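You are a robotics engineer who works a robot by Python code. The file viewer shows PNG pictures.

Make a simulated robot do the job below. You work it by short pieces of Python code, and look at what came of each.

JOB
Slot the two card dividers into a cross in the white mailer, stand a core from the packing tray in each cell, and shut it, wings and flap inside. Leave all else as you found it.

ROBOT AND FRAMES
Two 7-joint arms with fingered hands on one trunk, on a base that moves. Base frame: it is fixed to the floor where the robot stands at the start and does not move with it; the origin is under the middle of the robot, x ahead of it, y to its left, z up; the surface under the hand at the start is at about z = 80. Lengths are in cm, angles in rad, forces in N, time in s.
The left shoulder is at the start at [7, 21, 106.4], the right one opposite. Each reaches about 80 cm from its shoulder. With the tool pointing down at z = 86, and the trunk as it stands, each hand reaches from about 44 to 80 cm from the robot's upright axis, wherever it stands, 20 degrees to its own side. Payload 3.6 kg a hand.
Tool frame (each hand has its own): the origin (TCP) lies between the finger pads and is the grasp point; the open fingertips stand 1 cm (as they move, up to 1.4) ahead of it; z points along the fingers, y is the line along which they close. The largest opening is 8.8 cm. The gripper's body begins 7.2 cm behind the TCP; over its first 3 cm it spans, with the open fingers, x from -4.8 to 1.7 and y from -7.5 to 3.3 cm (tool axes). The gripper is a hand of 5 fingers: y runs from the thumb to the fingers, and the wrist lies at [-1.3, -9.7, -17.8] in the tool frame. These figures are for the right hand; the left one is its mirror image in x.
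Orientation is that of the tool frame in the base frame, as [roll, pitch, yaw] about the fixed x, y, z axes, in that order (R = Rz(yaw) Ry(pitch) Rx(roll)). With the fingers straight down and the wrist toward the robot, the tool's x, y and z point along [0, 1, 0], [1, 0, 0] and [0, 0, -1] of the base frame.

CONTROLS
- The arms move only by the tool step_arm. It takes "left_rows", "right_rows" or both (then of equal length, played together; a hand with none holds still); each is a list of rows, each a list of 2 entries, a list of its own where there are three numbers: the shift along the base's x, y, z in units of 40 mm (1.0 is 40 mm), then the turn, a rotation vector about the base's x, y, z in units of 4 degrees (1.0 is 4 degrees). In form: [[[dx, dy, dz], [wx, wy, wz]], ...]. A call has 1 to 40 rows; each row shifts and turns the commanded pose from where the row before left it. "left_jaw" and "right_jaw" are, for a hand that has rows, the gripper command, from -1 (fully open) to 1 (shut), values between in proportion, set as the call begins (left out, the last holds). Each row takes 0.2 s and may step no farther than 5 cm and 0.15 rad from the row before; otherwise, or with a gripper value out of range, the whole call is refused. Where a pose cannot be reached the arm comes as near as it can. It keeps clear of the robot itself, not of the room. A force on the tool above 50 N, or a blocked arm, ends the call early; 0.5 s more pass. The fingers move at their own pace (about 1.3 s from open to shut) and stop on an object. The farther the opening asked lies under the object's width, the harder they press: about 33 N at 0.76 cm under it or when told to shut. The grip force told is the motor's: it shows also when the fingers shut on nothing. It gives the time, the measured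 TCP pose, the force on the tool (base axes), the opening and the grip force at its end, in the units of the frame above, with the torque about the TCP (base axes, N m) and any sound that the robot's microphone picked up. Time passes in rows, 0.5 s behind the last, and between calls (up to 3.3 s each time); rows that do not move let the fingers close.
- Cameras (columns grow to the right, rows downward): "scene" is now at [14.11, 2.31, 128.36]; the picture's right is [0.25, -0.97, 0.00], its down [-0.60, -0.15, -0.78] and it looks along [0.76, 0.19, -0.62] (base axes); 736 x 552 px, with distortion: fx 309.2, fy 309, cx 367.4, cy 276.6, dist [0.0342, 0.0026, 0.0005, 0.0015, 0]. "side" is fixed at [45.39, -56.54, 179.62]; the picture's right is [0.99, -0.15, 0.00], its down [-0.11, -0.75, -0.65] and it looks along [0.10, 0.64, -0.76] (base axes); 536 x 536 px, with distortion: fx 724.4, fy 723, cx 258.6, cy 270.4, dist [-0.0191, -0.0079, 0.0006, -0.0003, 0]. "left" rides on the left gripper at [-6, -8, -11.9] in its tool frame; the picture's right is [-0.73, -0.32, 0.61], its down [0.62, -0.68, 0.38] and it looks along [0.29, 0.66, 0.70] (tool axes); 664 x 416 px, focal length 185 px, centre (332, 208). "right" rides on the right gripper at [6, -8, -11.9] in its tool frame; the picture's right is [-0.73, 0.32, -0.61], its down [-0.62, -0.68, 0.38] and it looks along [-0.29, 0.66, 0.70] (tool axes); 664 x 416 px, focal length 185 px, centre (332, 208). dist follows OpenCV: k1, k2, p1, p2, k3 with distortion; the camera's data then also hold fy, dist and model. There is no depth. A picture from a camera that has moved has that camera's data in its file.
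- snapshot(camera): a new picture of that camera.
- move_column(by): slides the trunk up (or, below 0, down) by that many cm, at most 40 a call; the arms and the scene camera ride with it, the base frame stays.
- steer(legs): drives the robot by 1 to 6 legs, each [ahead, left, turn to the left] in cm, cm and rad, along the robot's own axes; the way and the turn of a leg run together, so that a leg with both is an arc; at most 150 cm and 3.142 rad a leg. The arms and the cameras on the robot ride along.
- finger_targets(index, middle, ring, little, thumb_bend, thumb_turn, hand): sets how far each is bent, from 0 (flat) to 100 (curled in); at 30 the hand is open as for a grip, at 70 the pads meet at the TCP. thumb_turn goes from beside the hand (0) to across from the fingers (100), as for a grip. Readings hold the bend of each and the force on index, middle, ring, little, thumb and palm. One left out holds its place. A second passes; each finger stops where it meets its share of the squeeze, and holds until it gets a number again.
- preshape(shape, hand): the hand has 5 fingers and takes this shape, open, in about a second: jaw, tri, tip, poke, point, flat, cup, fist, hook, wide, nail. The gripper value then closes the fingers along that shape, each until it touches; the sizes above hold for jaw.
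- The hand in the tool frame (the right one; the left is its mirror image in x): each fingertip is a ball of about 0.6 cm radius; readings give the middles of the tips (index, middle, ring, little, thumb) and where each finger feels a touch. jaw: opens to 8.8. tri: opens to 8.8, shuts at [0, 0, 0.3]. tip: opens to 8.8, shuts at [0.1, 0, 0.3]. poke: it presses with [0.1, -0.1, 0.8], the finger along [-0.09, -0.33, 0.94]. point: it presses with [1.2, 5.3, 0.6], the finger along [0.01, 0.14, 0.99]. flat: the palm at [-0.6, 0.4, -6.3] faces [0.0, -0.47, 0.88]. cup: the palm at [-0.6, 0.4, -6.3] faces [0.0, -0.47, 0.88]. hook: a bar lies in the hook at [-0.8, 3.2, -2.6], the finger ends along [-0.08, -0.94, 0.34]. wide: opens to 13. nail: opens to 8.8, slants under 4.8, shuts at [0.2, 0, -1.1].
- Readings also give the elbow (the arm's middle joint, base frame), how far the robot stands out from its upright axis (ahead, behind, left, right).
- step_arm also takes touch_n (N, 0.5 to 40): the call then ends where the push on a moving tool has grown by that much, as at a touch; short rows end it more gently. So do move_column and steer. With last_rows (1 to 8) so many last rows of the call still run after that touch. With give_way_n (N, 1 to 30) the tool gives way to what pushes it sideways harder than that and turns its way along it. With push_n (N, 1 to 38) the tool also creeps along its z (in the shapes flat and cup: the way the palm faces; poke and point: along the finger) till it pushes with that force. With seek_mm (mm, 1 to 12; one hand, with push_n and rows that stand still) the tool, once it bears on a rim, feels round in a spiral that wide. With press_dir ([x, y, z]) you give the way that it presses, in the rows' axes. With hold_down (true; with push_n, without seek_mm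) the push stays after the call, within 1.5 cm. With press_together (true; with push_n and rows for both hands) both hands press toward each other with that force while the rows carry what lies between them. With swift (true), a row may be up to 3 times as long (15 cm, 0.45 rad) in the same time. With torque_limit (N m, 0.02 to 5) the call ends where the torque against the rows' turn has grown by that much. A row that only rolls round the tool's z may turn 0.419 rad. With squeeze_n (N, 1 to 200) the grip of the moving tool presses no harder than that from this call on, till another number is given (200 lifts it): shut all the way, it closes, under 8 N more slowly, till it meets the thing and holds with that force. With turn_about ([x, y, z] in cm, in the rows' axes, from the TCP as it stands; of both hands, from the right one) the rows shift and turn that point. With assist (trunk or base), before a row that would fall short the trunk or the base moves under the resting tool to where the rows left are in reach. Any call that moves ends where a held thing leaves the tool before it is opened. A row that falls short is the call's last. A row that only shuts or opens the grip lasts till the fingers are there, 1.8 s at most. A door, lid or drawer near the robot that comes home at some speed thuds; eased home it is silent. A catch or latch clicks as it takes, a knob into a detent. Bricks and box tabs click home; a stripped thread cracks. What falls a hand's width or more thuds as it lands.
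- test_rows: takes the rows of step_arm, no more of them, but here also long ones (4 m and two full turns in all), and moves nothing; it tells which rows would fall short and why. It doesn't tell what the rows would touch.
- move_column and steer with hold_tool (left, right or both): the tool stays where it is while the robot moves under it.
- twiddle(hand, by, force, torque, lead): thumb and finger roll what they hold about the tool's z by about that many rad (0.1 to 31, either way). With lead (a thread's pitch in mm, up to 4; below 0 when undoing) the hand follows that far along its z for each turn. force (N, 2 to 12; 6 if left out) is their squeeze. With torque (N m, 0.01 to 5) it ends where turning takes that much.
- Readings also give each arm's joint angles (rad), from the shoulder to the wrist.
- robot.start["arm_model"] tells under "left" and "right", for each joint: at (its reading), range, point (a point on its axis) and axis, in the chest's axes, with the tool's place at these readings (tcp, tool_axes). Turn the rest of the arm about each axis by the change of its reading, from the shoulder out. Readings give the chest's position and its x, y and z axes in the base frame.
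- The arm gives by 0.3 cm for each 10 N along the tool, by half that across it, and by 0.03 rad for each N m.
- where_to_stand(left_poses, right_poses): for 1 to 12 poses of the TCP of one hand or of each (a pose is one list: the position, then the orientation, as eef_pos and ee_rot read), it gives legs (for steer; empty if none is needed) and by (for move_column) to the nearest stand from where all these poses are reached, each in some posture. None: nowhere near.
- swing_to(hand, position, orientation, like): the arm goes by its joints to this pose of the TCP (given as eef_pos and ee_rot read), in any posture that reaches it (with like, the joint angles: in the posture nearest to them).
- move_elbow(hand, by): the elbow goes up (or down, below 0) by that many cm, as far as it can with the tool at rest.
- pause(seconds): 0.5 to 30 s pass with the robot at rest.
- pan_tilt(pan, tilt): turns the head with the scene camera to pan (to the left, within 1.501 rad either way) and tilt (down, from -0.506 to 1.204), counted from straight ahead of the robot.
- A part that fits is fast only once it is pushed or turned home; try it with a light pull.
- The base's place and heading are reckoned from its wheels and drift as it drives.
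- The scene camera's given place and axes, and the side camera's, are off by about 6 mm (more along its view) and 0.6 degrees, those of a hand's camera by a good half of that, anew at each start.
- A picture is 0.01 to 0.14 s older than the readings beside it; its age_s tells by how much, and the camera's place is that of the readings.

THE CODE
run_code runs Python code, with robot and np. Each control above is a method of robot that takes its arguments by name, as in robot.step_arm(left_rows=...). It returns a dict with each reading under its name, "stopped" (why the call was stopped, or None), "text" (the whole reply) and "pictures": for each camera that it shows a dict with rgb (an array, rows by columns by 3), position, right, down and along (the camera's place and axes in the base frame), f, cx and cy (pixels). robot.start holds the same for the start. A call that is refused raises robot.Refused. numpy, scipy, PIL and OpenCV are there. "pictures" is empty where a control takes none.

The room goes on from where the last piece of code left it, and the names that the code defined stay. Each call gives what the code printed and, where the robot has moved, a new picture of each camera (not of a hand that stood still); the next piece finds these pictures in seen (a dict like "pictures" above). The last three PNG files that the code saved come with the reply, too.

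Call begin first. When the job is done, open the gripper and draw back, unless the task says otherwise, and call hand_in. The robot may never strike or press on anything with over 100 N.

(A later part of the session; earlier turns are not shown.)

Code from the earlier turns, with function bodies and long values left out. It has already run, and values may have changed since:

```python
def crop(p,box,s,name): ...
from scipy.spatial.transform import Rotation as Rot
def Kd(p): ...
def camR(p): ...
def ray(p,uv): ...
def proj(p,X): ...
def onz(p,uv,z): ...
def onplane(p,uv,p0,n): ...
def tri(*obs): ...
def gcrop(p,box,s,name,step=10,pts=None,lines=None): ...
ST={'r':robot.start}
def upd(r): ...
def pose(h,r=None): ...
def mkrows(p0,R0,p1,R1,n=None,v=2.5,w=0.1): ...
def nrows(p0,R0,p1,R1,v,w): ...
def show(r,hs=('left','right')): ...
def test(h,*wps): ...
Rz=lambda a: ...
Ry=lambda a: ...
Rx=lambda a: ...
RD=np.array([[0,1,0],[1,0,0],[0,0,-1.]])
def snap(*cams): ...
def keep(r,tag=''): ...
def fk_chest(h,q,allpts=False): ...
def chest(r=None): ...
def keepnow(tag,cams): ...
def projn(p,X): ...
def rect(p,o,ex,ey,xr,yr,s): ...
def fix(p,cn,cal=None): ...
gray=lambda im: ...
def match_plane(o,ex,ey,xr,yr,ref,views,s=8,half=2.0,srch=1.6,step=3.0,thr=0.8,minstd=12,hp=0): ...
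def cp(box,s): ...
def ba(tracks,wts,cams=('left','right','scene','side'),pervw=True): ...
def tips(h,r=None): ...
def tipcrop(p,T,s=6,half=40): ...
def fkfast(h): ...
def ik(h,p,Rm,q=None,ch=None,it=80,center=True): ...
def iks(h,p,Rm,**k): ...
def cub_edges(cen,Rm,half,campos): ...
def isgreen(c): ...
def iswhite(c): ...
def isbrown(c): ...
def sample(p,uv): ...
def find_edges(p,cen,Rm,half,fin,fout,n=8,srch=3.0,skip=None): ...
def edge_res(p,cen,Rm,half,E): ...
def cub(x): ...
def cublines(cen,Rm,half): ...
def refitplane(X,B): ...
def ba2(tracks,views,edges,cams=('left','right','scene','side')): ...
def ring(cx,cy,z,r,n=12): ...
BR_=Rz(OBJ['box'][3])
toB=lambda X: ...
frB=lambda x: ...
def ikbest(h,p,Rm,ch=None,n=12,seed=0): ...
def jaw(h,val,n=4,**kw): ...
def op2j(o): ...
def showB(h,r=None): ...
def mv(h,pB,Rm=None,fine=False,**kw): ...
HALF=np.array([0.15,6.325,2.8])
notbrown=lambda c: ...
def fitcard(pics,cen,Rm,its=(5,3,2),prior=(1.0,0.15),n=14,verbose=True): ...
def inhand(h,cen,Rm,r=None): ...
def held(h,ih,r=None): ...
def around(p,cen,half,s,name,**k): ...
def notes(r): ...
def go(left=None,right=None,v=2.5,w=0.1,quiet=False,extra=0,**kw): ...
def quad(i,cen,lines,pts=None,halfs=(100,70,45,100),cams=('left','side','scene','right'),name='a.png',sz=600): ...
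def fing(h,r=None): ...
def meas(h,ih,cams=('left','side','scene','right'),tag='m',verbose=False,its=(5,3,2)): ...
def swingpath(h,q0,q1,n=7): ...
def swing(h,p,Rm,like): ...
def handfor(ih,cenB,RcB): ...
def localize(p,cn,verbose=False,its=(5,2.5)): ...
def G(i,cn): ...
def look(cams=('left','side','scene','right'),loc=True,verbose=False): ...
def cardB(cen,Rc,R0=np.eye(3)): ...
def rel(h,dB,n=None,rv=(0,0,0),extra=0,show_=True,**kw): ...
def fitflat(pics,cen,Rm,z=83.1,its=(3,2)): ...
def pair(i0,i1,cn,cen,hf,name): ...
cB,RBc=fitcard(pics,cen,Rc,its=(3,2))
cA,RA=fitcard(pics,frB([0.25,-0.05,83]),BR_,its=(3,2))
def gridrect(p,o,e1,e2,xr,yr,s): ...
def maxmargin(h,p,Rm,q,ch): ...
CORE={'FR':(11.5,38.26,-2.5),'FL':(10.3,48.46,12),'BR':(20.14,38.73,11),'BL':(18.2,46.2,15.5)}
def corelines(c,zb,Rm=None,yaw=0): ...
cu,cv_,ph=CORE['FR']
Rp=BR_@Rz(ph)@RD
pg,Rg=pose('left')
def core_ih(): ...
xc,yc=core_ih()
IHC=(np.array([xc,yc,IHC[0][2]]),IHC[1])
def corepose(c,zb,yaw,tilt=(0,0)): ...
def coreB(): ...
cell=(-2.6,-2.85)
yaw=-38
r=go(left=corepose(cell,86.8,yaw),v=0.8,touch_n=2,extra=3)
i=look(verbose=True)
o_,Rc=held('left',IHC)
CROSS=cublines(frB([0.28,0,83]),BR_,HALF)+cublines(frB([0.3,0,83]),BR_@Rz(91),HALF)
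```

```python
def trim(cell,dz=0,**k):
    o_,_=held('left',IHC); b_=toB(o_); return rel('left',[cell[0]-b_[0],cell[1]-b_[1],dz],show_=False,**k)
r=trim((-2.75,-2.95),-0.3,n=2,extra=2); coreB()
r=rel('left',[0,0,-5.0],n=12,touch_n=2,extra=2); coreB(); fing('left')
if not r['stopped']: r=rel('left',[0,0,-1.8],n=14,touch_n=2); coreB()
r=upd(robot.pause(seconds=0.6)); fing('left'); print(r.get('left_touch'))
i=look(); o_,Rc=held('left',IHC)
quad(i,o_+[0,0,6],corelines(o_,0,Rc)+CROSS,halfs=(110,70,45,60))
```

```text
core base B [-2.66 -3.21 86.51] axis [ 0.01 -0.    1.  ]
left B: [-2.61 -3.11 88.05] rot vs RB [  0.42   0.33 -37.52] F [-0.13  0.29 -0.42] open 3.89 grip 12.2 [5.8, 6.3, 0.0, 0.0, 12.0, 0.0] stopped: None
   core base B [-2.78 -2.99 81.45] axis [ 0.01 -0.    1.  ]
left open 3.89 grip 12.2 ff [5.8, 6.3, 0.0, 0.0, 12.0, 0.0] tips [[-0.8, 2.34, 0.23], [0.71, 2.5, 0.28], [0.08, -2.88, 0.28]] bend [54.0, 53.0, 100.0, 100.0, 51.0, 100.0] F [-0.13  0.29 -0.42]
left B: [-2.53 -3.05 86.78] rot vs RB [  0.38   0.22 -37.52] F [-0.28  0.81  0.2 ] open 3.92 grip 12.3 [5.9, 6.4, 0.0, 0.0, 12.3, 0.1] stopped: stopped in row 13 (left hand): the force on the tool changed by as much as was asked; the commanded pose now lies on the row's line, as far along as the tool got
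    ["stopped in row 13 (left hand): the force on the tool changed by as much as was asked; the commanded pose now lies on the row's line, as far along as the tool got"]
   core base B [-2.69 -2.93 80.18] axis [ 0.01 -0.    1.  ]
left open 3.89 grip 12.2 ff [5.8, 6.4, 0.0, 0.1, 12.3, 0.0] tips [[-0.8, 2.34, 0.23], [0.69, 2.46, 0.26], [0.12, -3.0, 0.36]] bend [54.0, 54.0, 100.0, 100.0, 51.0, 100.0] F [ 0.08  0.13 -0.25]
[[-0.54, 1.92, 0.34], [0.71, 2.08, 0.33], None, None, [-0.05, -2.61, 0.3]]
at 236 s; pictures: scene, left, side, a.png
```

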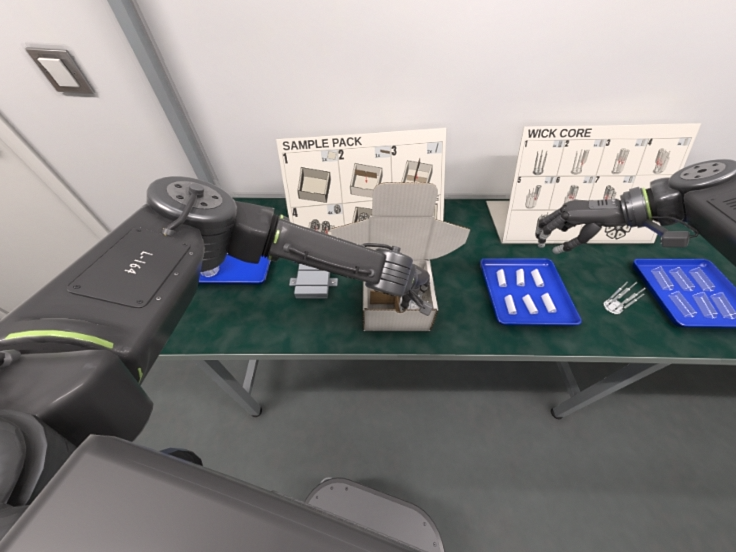

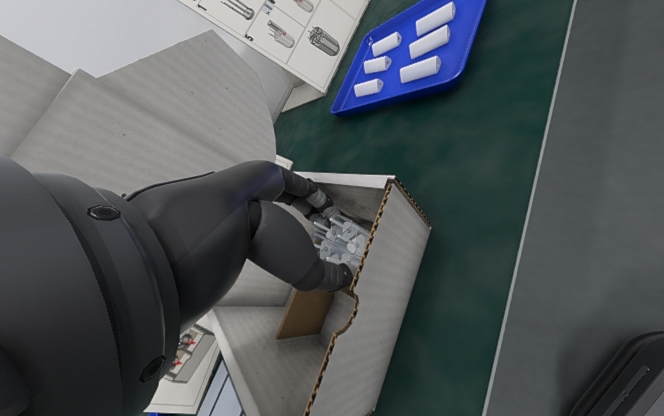

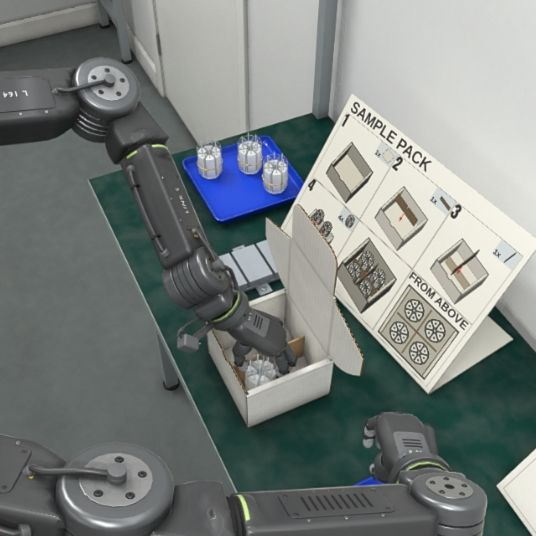

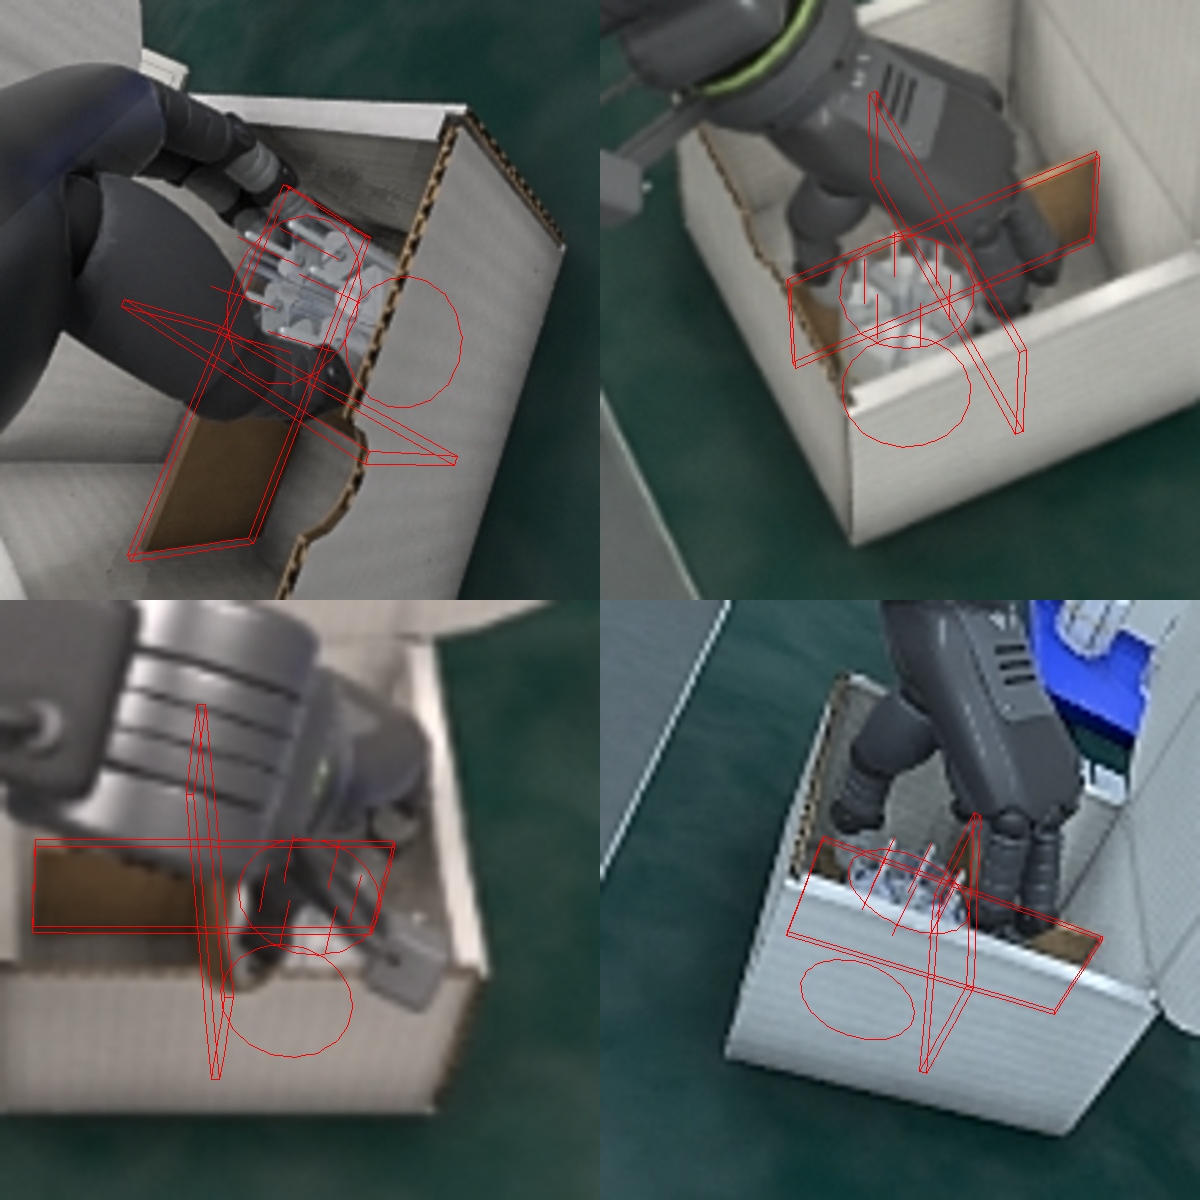

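```python
def release(op=5.3):
    r=rel('left',[0,0,0.08],n=1,show_=False)
    r=jaw('left',op2j(op),n=5); fing('left')
    r=rel('left',[0,0,3],n=6,touch_n=3,show_=False); 
    if r['stopped']: print(r['stopped']); return r
    return rel('left',[0,0,8],n=5)
r=release()
def pick(name,check=True):
    global IHC
    cu,cv_,ph=CORE[name]; Rp=BR_@Rz(ph)@RD
    r=mv('left',[-3,20,98],BR_@Rz(ph/2-10)@RD,left_jaw=op2j(6.6))
    r=mv('left',[cu,cv_,95],Rp)
    r=mv('left',[cu,cv_,90.2],Rp,v=1,fine=True)
    assert not r['off']
    r=rel('left',np.array([cu,cv_,86.85])-toB(pose('left')[0]),n=8,touch_n=2,extra=1)
    assert not r['stopped']
    r=jaw('left',1,n=6,squeeze_n=12); fing('left'); print(r.get('left_touch'))
    pg,Rg=pose('left'); IHC=(Rg.T@(frB([cu,cv_,80.35])-pg),Rg.T@BR_@Rz(ph))
    assert r['left_opening']>3.5
    r=rel('left',[0,0,2],n=4,show_=False); r=rel('left',[0,0,9],n=6,extra=2); fing('left')
    xc,yc=core_ih(); print(xc,yc,IHC[0]); IHC=(np.array([xc,yc,IHC[0][2]]),IHC[1])
pick('FL')
i=look(); o_,Rc=held('left',IHC)
quad(i,o_+[0,0,4],corelines(o_,0,Rc),cams=('left','side'),halfs=(70,45),sz=600)
quad(i,frB([0,0,85]),CROSS,cams=('scene','side'),halfs=(45,70),name='b.png')
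```

```text
left open 5.26 grip 0.1 ff [0.2, 0.1, 0.1, 0.1, 0.1, 0.0] tips [[-0.74, 3.25, 0.24], [0.7, 3.22, 0.28], [0.05, -3.26, 0.26]] bend [46.0, 46.0, 95.0, 96.0, 46.0, 99.0] F [-0.23  0.07  0.13]
left B: [-2.77 -3.03 97.81] rot vs RB [  0.47   0.31 -37.63] F [ 0.05 -0.54 -0.2 ] open 5.31 grip 0.1 [0.1, 0.0, 0.0, 0.0, 0.0, 0.1] stopped: None
left B: [-2.77 19.72 98.05] rot vs RB [ 0.06 -0.04 -3.95] F [-0.94  0.7  -0.6 ] open 6.57 grip 0.0 [0.1, 0.1, 0.0, 0.0, 0.0, 0.1] stopped: None
left B: [10.26 48.71 95.26] rot vs RB [-0.44 -0.2  11.81] F [0.09 0.29 0.1 ] open 6.57 grip 0.1 [0.0, 0.0, 0.0, 0.0, 0.0, 0.0] stopped: None
left B: [10.27 48.45 90.26] rot vs RB [ 0.14  0.34 11.98] F [-0.21  0.09 -0.08] open 6.57 grip 0.0 [0.0, 0.1, 0.1, 0.0, 0.0, 0.1] stopped: None
left B: [10.21 48.46 86.95] rot vs RB [ 0.14  0.34 11.98] F [-0.01  0.32 -0.1 ] open 6.57 grip 0.1 [0.1, 0.0, 0.0, 0.0, 0.1, 0.1] stopped: None
left open 3.88 grip 11.8 ff [5.3, 6.4, 0.1, 0.0, 11.8, 0.0] tips [[-0.81, 2.37, 0.31], [0.71, 2.5, 0.32], [-0.08, -2.94, 0.15]] bend [53.0, 52.0, 100.0, 100.0, 53.0, 100.0] F [0.13 0.   0.08]
[[-0.54, 2.07, 0.4], [0.71, 2.23, 0.26], None, None, [-0.04, -2.49, 0.21]]
left B: [10.39 48.54 97.82] rot vs RB [ 0.14  0.34 11.98] F [-0.92  0.49  0.  ] open 3.83 grip 12.2 [5.3, 6.5, 0.0, 0.0, 11.7, 0.0] stopped: None
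left open 3.83 grip 12.2 ff [5.3, 6.5, 0.0, 0.0, 11.7, 0.0] tips [[-0.81, 2.37, 0.31], [0.71, 2.5, 0.32], [0.03, -2.98, 0.15]] bend [53.0, 52.0, 100.0, 100.0, 53.0, 100.0] F [-0.92  0.49  0.  ]
0.02749999999999999 -0.14250000000000007 [-0.01  0.09  6.59]
at 259 s; pictures: scene, left, side, a.png, b.png
```

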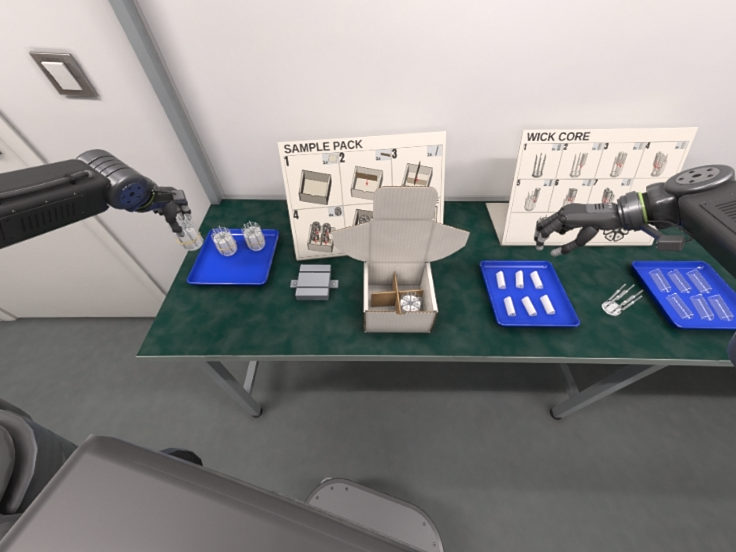

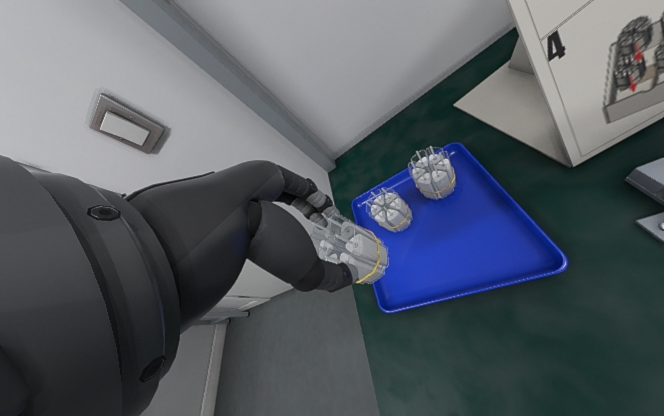

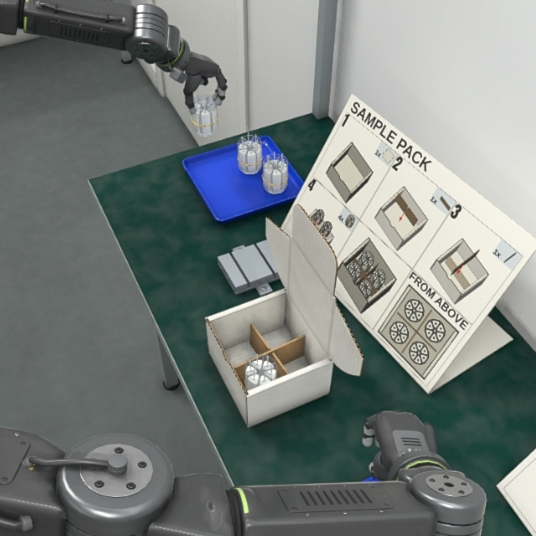

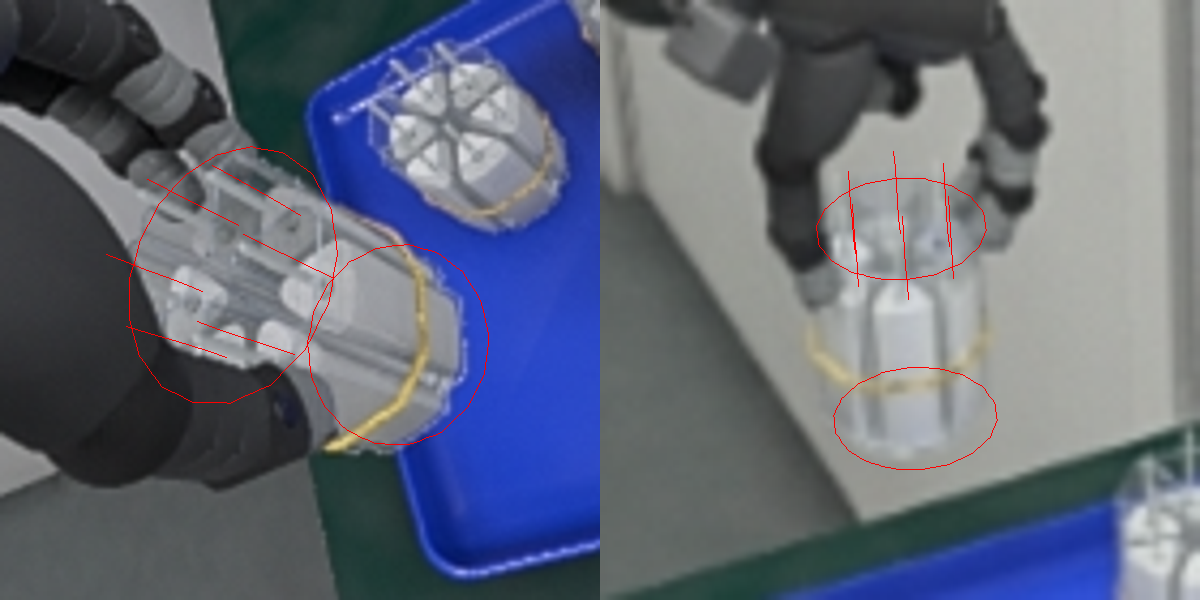

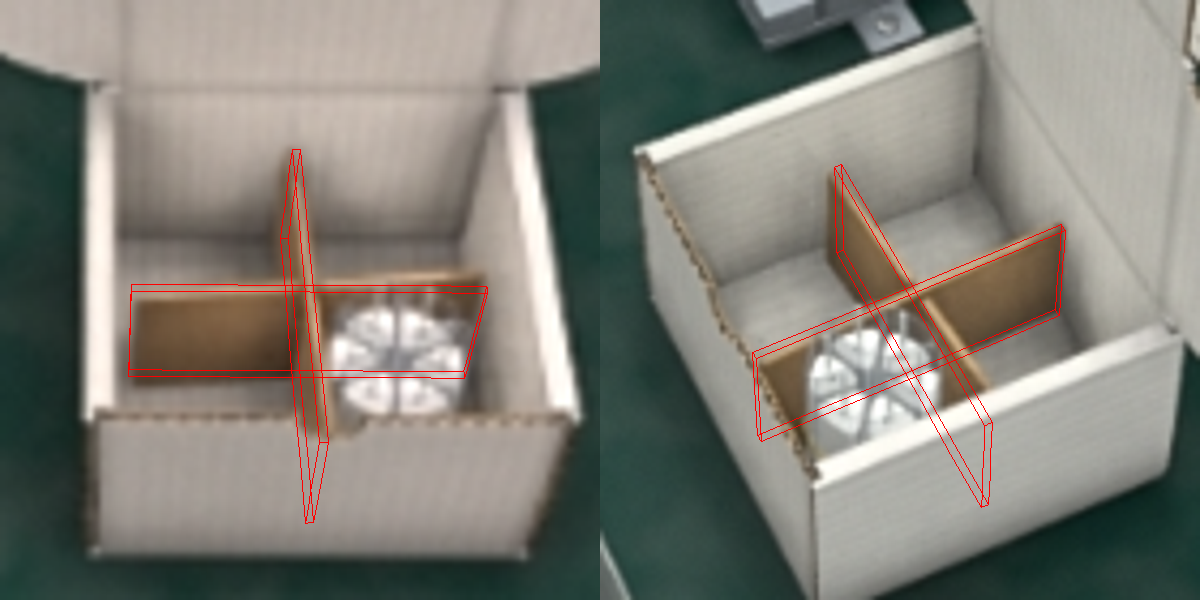

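```python
def crossfit(i,cams,A0=None,B0=None,its=(5,3,2)):
    global cA,RA,cB,RBc,CROSS
    pics=[G(i,c_) for c_ in cams]
    cA,RA=fitflat(pics,cA,RA if A0 is None else A0,z=83.0,its=its); cardB(cA,RA)
    cB,RBc=fitflat(pics,cB,RBc if B0 is None else B0,z=83.0,its=its); cardB(cB,RBc,Rz(90))
    CROSS=cublines(cA,RA,HALF)+cublines(cB,RBc,HALF)
crossfit(i,('scene','side','right'),BR_@Rz(4),BR_@Rz(91),its=(3,2))
quad(i,frB([0,0,85]),CROSS,cams=('scene','side','right'),halfs=(40,60,45),name='b.png',sz=500)
```

```text
flat n [35, 25, 8] med 0.2652359465270255
  card B [ 0.41 -0.07 83.  ] rot [0.   0.   5.08]
  flat n [26, 32, 9] med 0.5491549720812096
  card B [ 0.48 -0.11 83.  ] rot [0.   0.   4.12]
at 259 s; pictures: b.png
```

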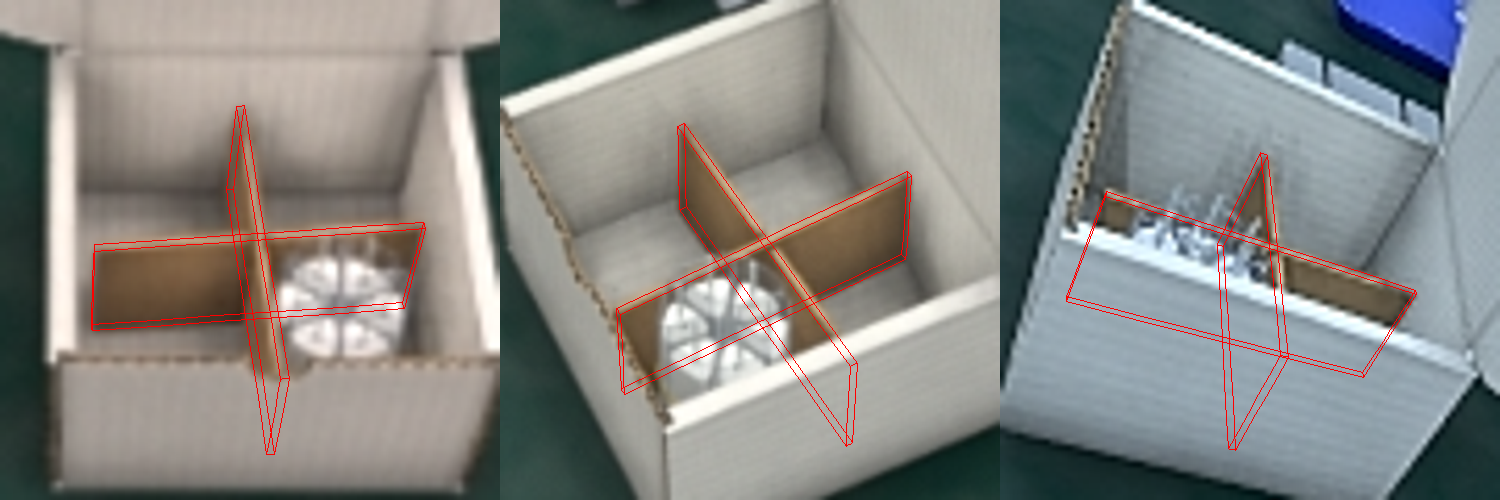

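```python
IHC=(IHC[0]+[0,-0.15,0],IHC[1])
cell=(3.5,-2.95); yaw=48
for z in (91,86,80.4): iks('left',*corepose(cell,z,yaw),q=[1.6,0.1,-2.3,1.3,1.3,-1.2,2.3])
test('left',corepose((-3,20),92,15),corepose((-2,0),91.5,40),corepose((2,-2.95),91,yaw),corepose(cell,86,yaw),corepose(cell,80.4,yaw))
```

```text
left [60.01  5.7  97.59] err 0.00 0.000 margin 0.04 q [ 1.76 -0.09 -2.35  1.08  1.62 -1.38  2.26] elbow [ 37.22  16.33 129.36] wrist [ 54.82  -2.45 115.44]
left [60.01  5.7  92.59] err 0.00 0.000 margin 0.04 q [ 1.62 -0.1  -2.31  0.99  1.51 -1.37  2.27] elbow [ 37.41  16.06 124.95] wrist [ 54.82  -2.45 110.44]
left [60.01  5.7  86.99] err 0.00 0.000 margin 0.05 q [ 1.43 -0.12 -2.23  0.82  1.35 -1.36  2.24] elbow [ 36.63  15.23 119.43] wrist [ 54.82  -2.45 104.84]
every row is in reach
left fingertips at the last pose, as now bent (base frame): [[61.7, 7.4, 86.6], [60.4, 8.1, 86.7], [57.9, 6.1, 92.5], [57.0, 6.5, 92.9], [58.7, 2.9, 86.8]]
at 259 s; pictures: scene, side
```

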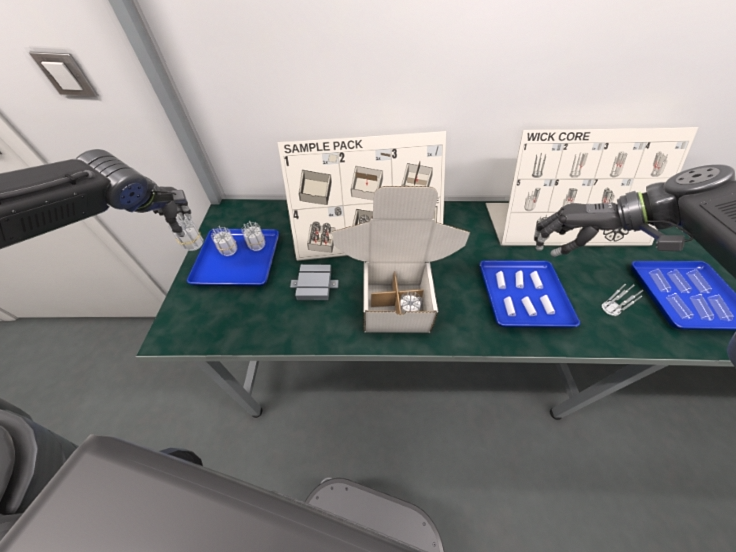

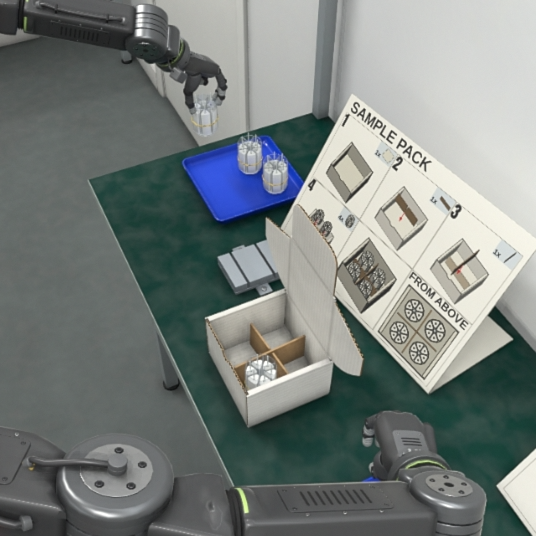

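```python
r=go(left=corepose((-3,20),92,15),v=2)
r=go(left=corepose((-2,0),91.5,40,(0,-4)),v=1.5,w=0.05); print(r['left_joint angles'])
r=go(left=corepose((2.5,-2.95),91,yaw,(0,-6)),v=1.0,w=0.05,extra=2); print(r['left_joint angles'],r['chest position'])
if not r['off']:
    r=go(left=corepose((3.6,-2.95),89.8,yaw,(0,-6)),v=0.6,touch_n=2)
    r=go(left=corepose((3.6,-2.95),86.8,yaw,(0,-6)),v=0.6,touch_n=2,extra=3); coreB(); fing('left'); print(r['left_joint angles'])
i=look(verbose=True); o_,Rc=held('left',IHC)
quad(i,o_+[0,0,4],corelines(o_,0,Rc)+CROSS,halfs=(110,70,45,60))
```

```text
left B: [-2.85 19.92 98.59] rot vs RB [ 0.38  0.2  15.25] F [ 0.74 -0.33 -0.8 ] open 3.88 grip 11.7 [5.4, 6.4, 0.1, 0.0, 11.8, 0.1] stopped: None
left B: [-2.32  0.01 98.04] rot vs RB [-1.51 -3.2  39.98] F [ 0.79  1.23 -0.4 ] open 3.88 grip 12.0 [5.5, 6.4, 0.1, 0.0, 11.7, 0.1] stopped: None
[1.88, 0.065, -2.299, 1.62, 1.395, -1.391, 2.55]
left B: [ 2.2  -2.72 97.62] rot vs RB [-2.33 -5.65 47.9 ] F [ 0.3  -0.24 -0.52] open 3.88 grip 11.6 [5.4, 6.4, 0.1, 0.0, 11.8, 0.0] stopped: None
[1.801, -0.058, -2.321, 1.283, 1.487, -1.412, 2.477] [0.47, -0.21, 125.34]
left B: [ 3.29 -2.58 96.32] rot vs RB [-2.41 -5.04 47.88] F [ 0.58  0.56 -0.3 ] open 3.88 grip 11.9 [5.4, 6.4, 0.1, 0.0, 11.8, 0.1] stopped: None
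left B: [ 2.93 -2.77 93.35] rot vs RB [-2.63 -5.41 48.07] F [-0.14  0.03 -0.58] open 3.94 grip 11.9 [5.1, 7.3, 0.0, 0.1, 12.4, 0.0] stopped: None
   core base B [ 3.39 -3.   86.77] axis [-0.11  0.    0.99]
left open 3.94 grip 11.9 ff [5.1, 7.3, 0.0, 0.1, 12.4, 0.0] tips [[-0.79, 2.29, 0.31], [0.71, 2.5, 0.32], [0.03, -2.98, 0.23]] bend [54.0, 53.0, 100.0, 100.0, 52.0, 100.0] F [-0.14  0.03 -0.58]
[1.66, -0.059, -2.29, 1.173, 1.382, -1.407, 2.464]
   loc left 35 [-0.04  0.04 -0.03] [-0.01  0.09  0.05] med 0.23206071608143175
   loc side 57 [-0. -0. -0.] [ 0. -0.  0.] med 0.06195089445106126
   loc scene 46 [0.01 0.   0.03] [-0.    0.02  0.02] med 0.2692568107920109
   loc right 62 [ 0.01  0.13 -0.12] [-0.27 -0.02  0.16] med 0.1316174878402309
at 272 s; pictures: scene, left, side, a.png
```

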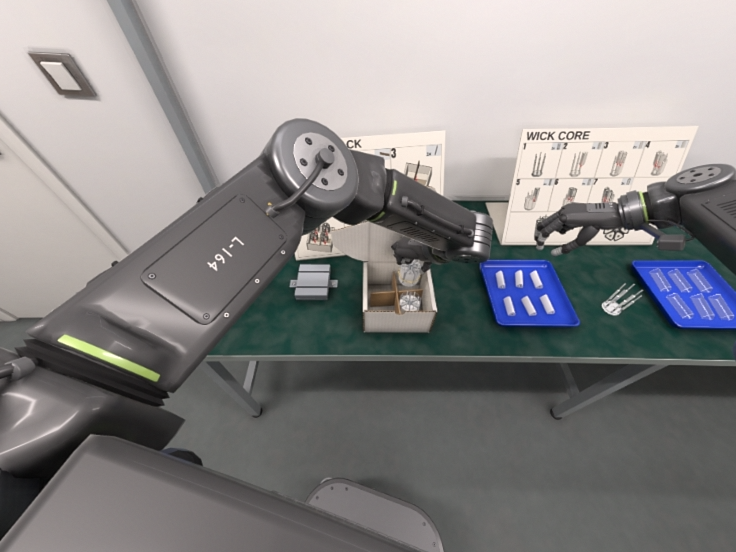

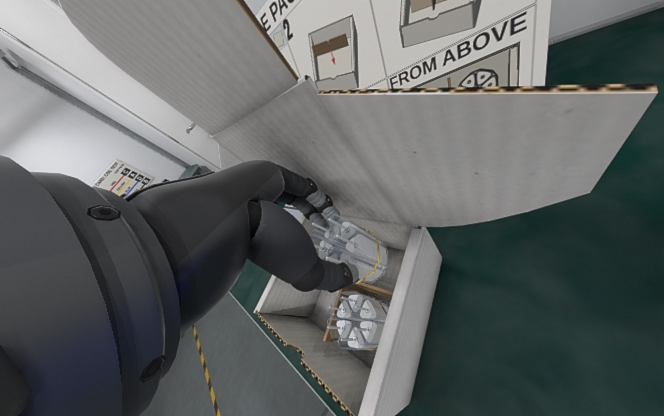

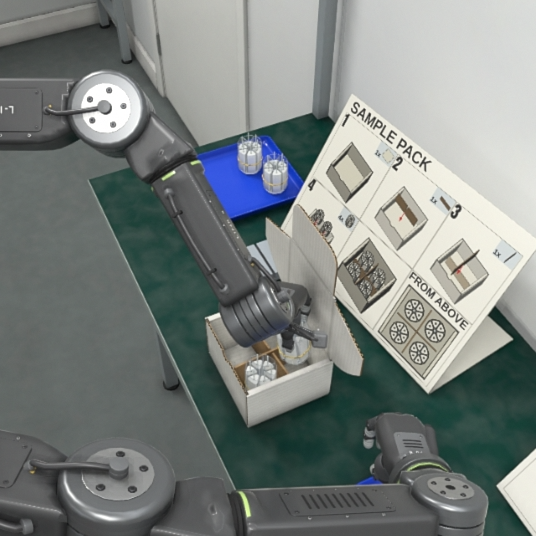

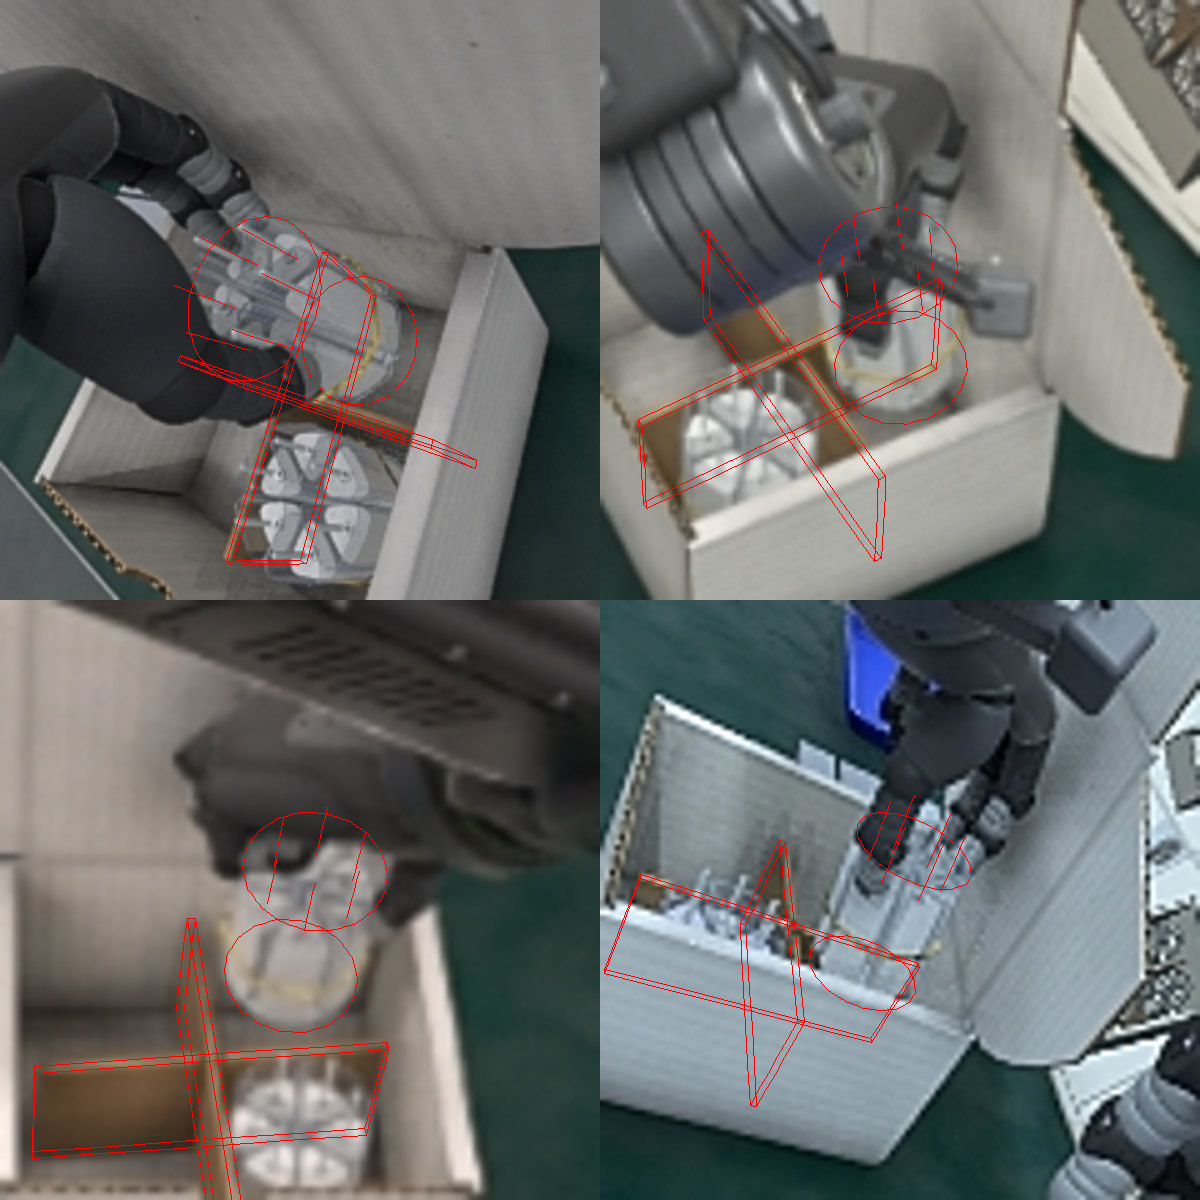

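```python
r=rel('left',[0.18,0.08,-0.2],n=1,extra=2,show_=False); coreB()
r=rel('left',[0,0,-2.2],n=8,touch_n=1.5); coreB()
if not r['stopped']:
    p1,R1=corepose((3.15,-2.85),82.3,yaw,(0,-4)); r=go(left=(p1,R1),v=0.25,touch_n=2,extra=3); coreB(); fing('left')
i=look(); o_,Rc=held('left',IHC)
quad(i,o_+[0,0,4],corelines(o_,0,Rc)+CROSS,halfs=(110,70,45,60))
```

```text
core base B [ 3.54 -2.8  86.56] axis [-0.11  0.    0.99]
left B: [ 3.24 -2.54 90.98] rot vs RB [-2.63 -5.41 48.07] F [ 0.83 -0.35  0.  ] open 3.94 grip 12.2 [5.0, 7.3, 0.0, 0.1, 12.5, 0.0] stopped: None
   core base B [ 3.7  -2.77 84.4 ] axis [-0.11  0.    0.99]
left B: [ 3.   -2.72 89.58] rot vs RB [-1.83 -3.88 47.85] F [ 0.55 -0.27  0.9 ] open 3.88 grip 12.5 [5.4, 6.5, 0.0, 0.0, 11.4, 0.0] stopped: stopped in row 8 (left hand): the force on the tool changed by as much as was asked; the commanded pose now lies on the row's line, as far along as the tool got
    ["stopped in row 8 (left hand): the force on the tool changed by as much as was asked; the commanded pose now lies on the row's line, as far along as the tool got"]
  ! left off by 0.70 cm 0.009 rad [ 1.53 -0.07 -2.25  1.06  1.31 -1.4   2.42]
   core base B [ 3.26 -2.93 82.99] axis [-0.08 -0.    1.  ]
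left open 3.88 grip 12.5 ff [5.4, 6.5, 0.0, 0.0, 11.4, 0.0] tips [[-0.67, 2.4, 0.3], [0.71, 2.5, 0.32], [-0.08, -2.91, 0.3]] bend [54.0, 53.0, 100.0, 100.0, 52.0, 100.0] F [ 0.55 -0.27  0.9 ]
at 277 s; pictures: scene, left, side, a.png
```

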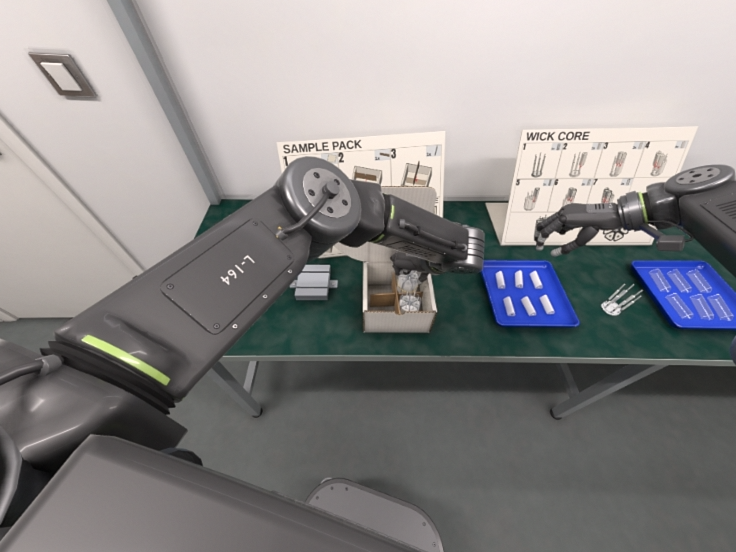

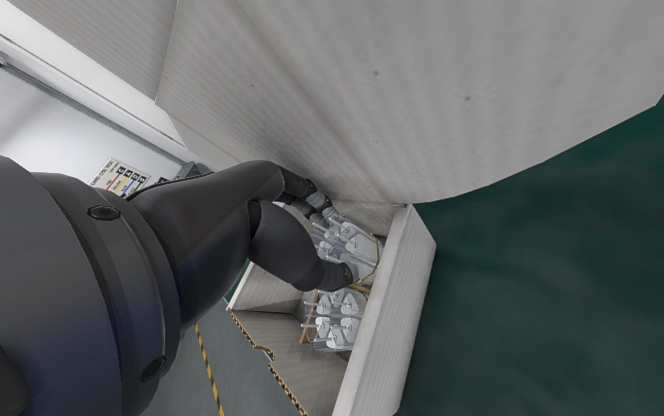

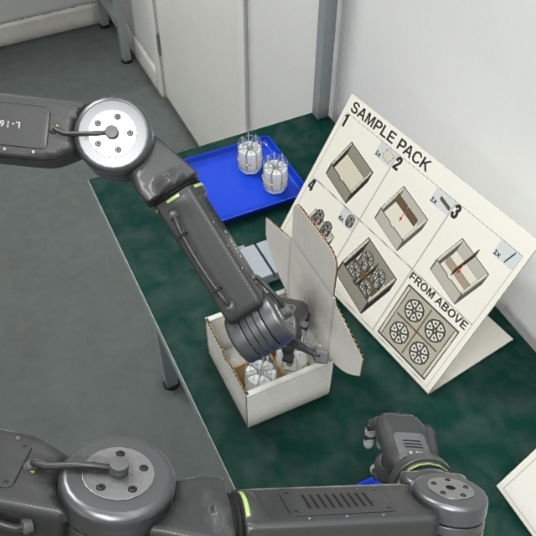

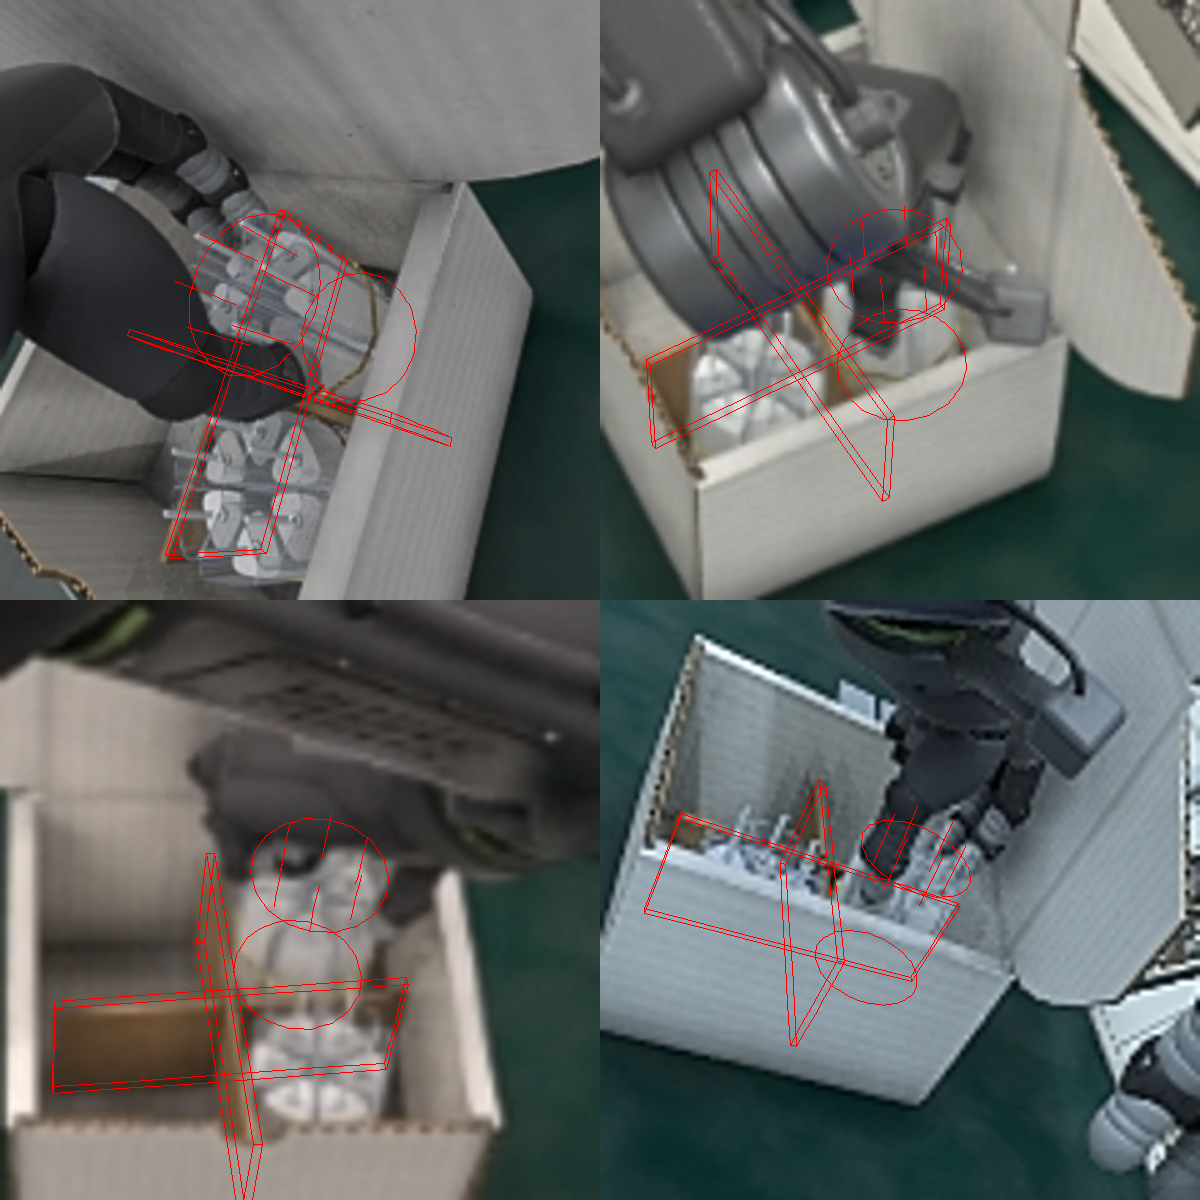

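```python
r=rel('left',[0,0,0.45],n=2,extra=1,show_=False); coreB()
r=trim((2.9,-2.95),0,n=4,extra=3); coreB(); fing('left')
r=go(left=corepose((3.15,-2.95),83.4,yaw,(0,-2)),v=0.2,w=0.015,extra=3); coreB()
r=rel('left',[0,0,-1.6],n=8,touch_n=2,extra=2); coreB(); fing('left')
i=look(); o_,Rc=held('left',IHC)
quad(i,o_+[0,0,4],CROSS,halfs=(110,70,45,60))
```

```text
core base B [ 3.32 -2.87 83.39] axis [-0.08 -0.    1.  ]
   core base B [ 2.81 -3.05 83.5 ] axis [-0.08 -0.    1.  ]
left open 3.88 grip 12.2 ff [5.4, 6.6, 0.0, 0.0, 11.9, 0.1] tips [[-0.79, 2.27, 0.35], [0.71, 2.5, 0.32], [0.09, -2.89, 0.27]] bend [54.0, 53.0, 100.0, 100.0, 52.0, 100.0] F [ 0.06  0.   -0.15]
left B: [ 3.21 -2.71 90.01] rot vs RB [-0.91 -1.28 47.97] F [-0.5  -0.2  -0.12] open 3.91 grip 11.9 [6.0, 6.6, 0.0, 0.1, 11.7, 0.0] stopped: None
   core base B [ 3.17 -2.95 83.42] axis [-0.03  0.    1.  ]
left B: [ 3.27 -2.69 88.45] rot vs RB [-0.87 -1.39 47.97] F [-0.22  0.1  -0.24] open 3.85 grip 12.1 [6.1, 6.5, 0.0, 0.1, 11.5, 0.0] stopped: None
   core base B [ 3.24 -2.91 81.86] axis [-0.03  0.    1.  ]
left open 3.85 grip 12.1 ff [6.1, 6.5, 0.0, 0.1, 11.5, 0.0] tips [[-0.66, 2.36, 0.3], [0.71, 2.5, 0.32], [0.02, -2.9, 0.17]] bend [54.0, 53.0, 100.0, 100.0, 55.0, 100.0] F [-0.22  0.1  -0.24]
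at 283 s; pictures: scene, left, side, a.png
```

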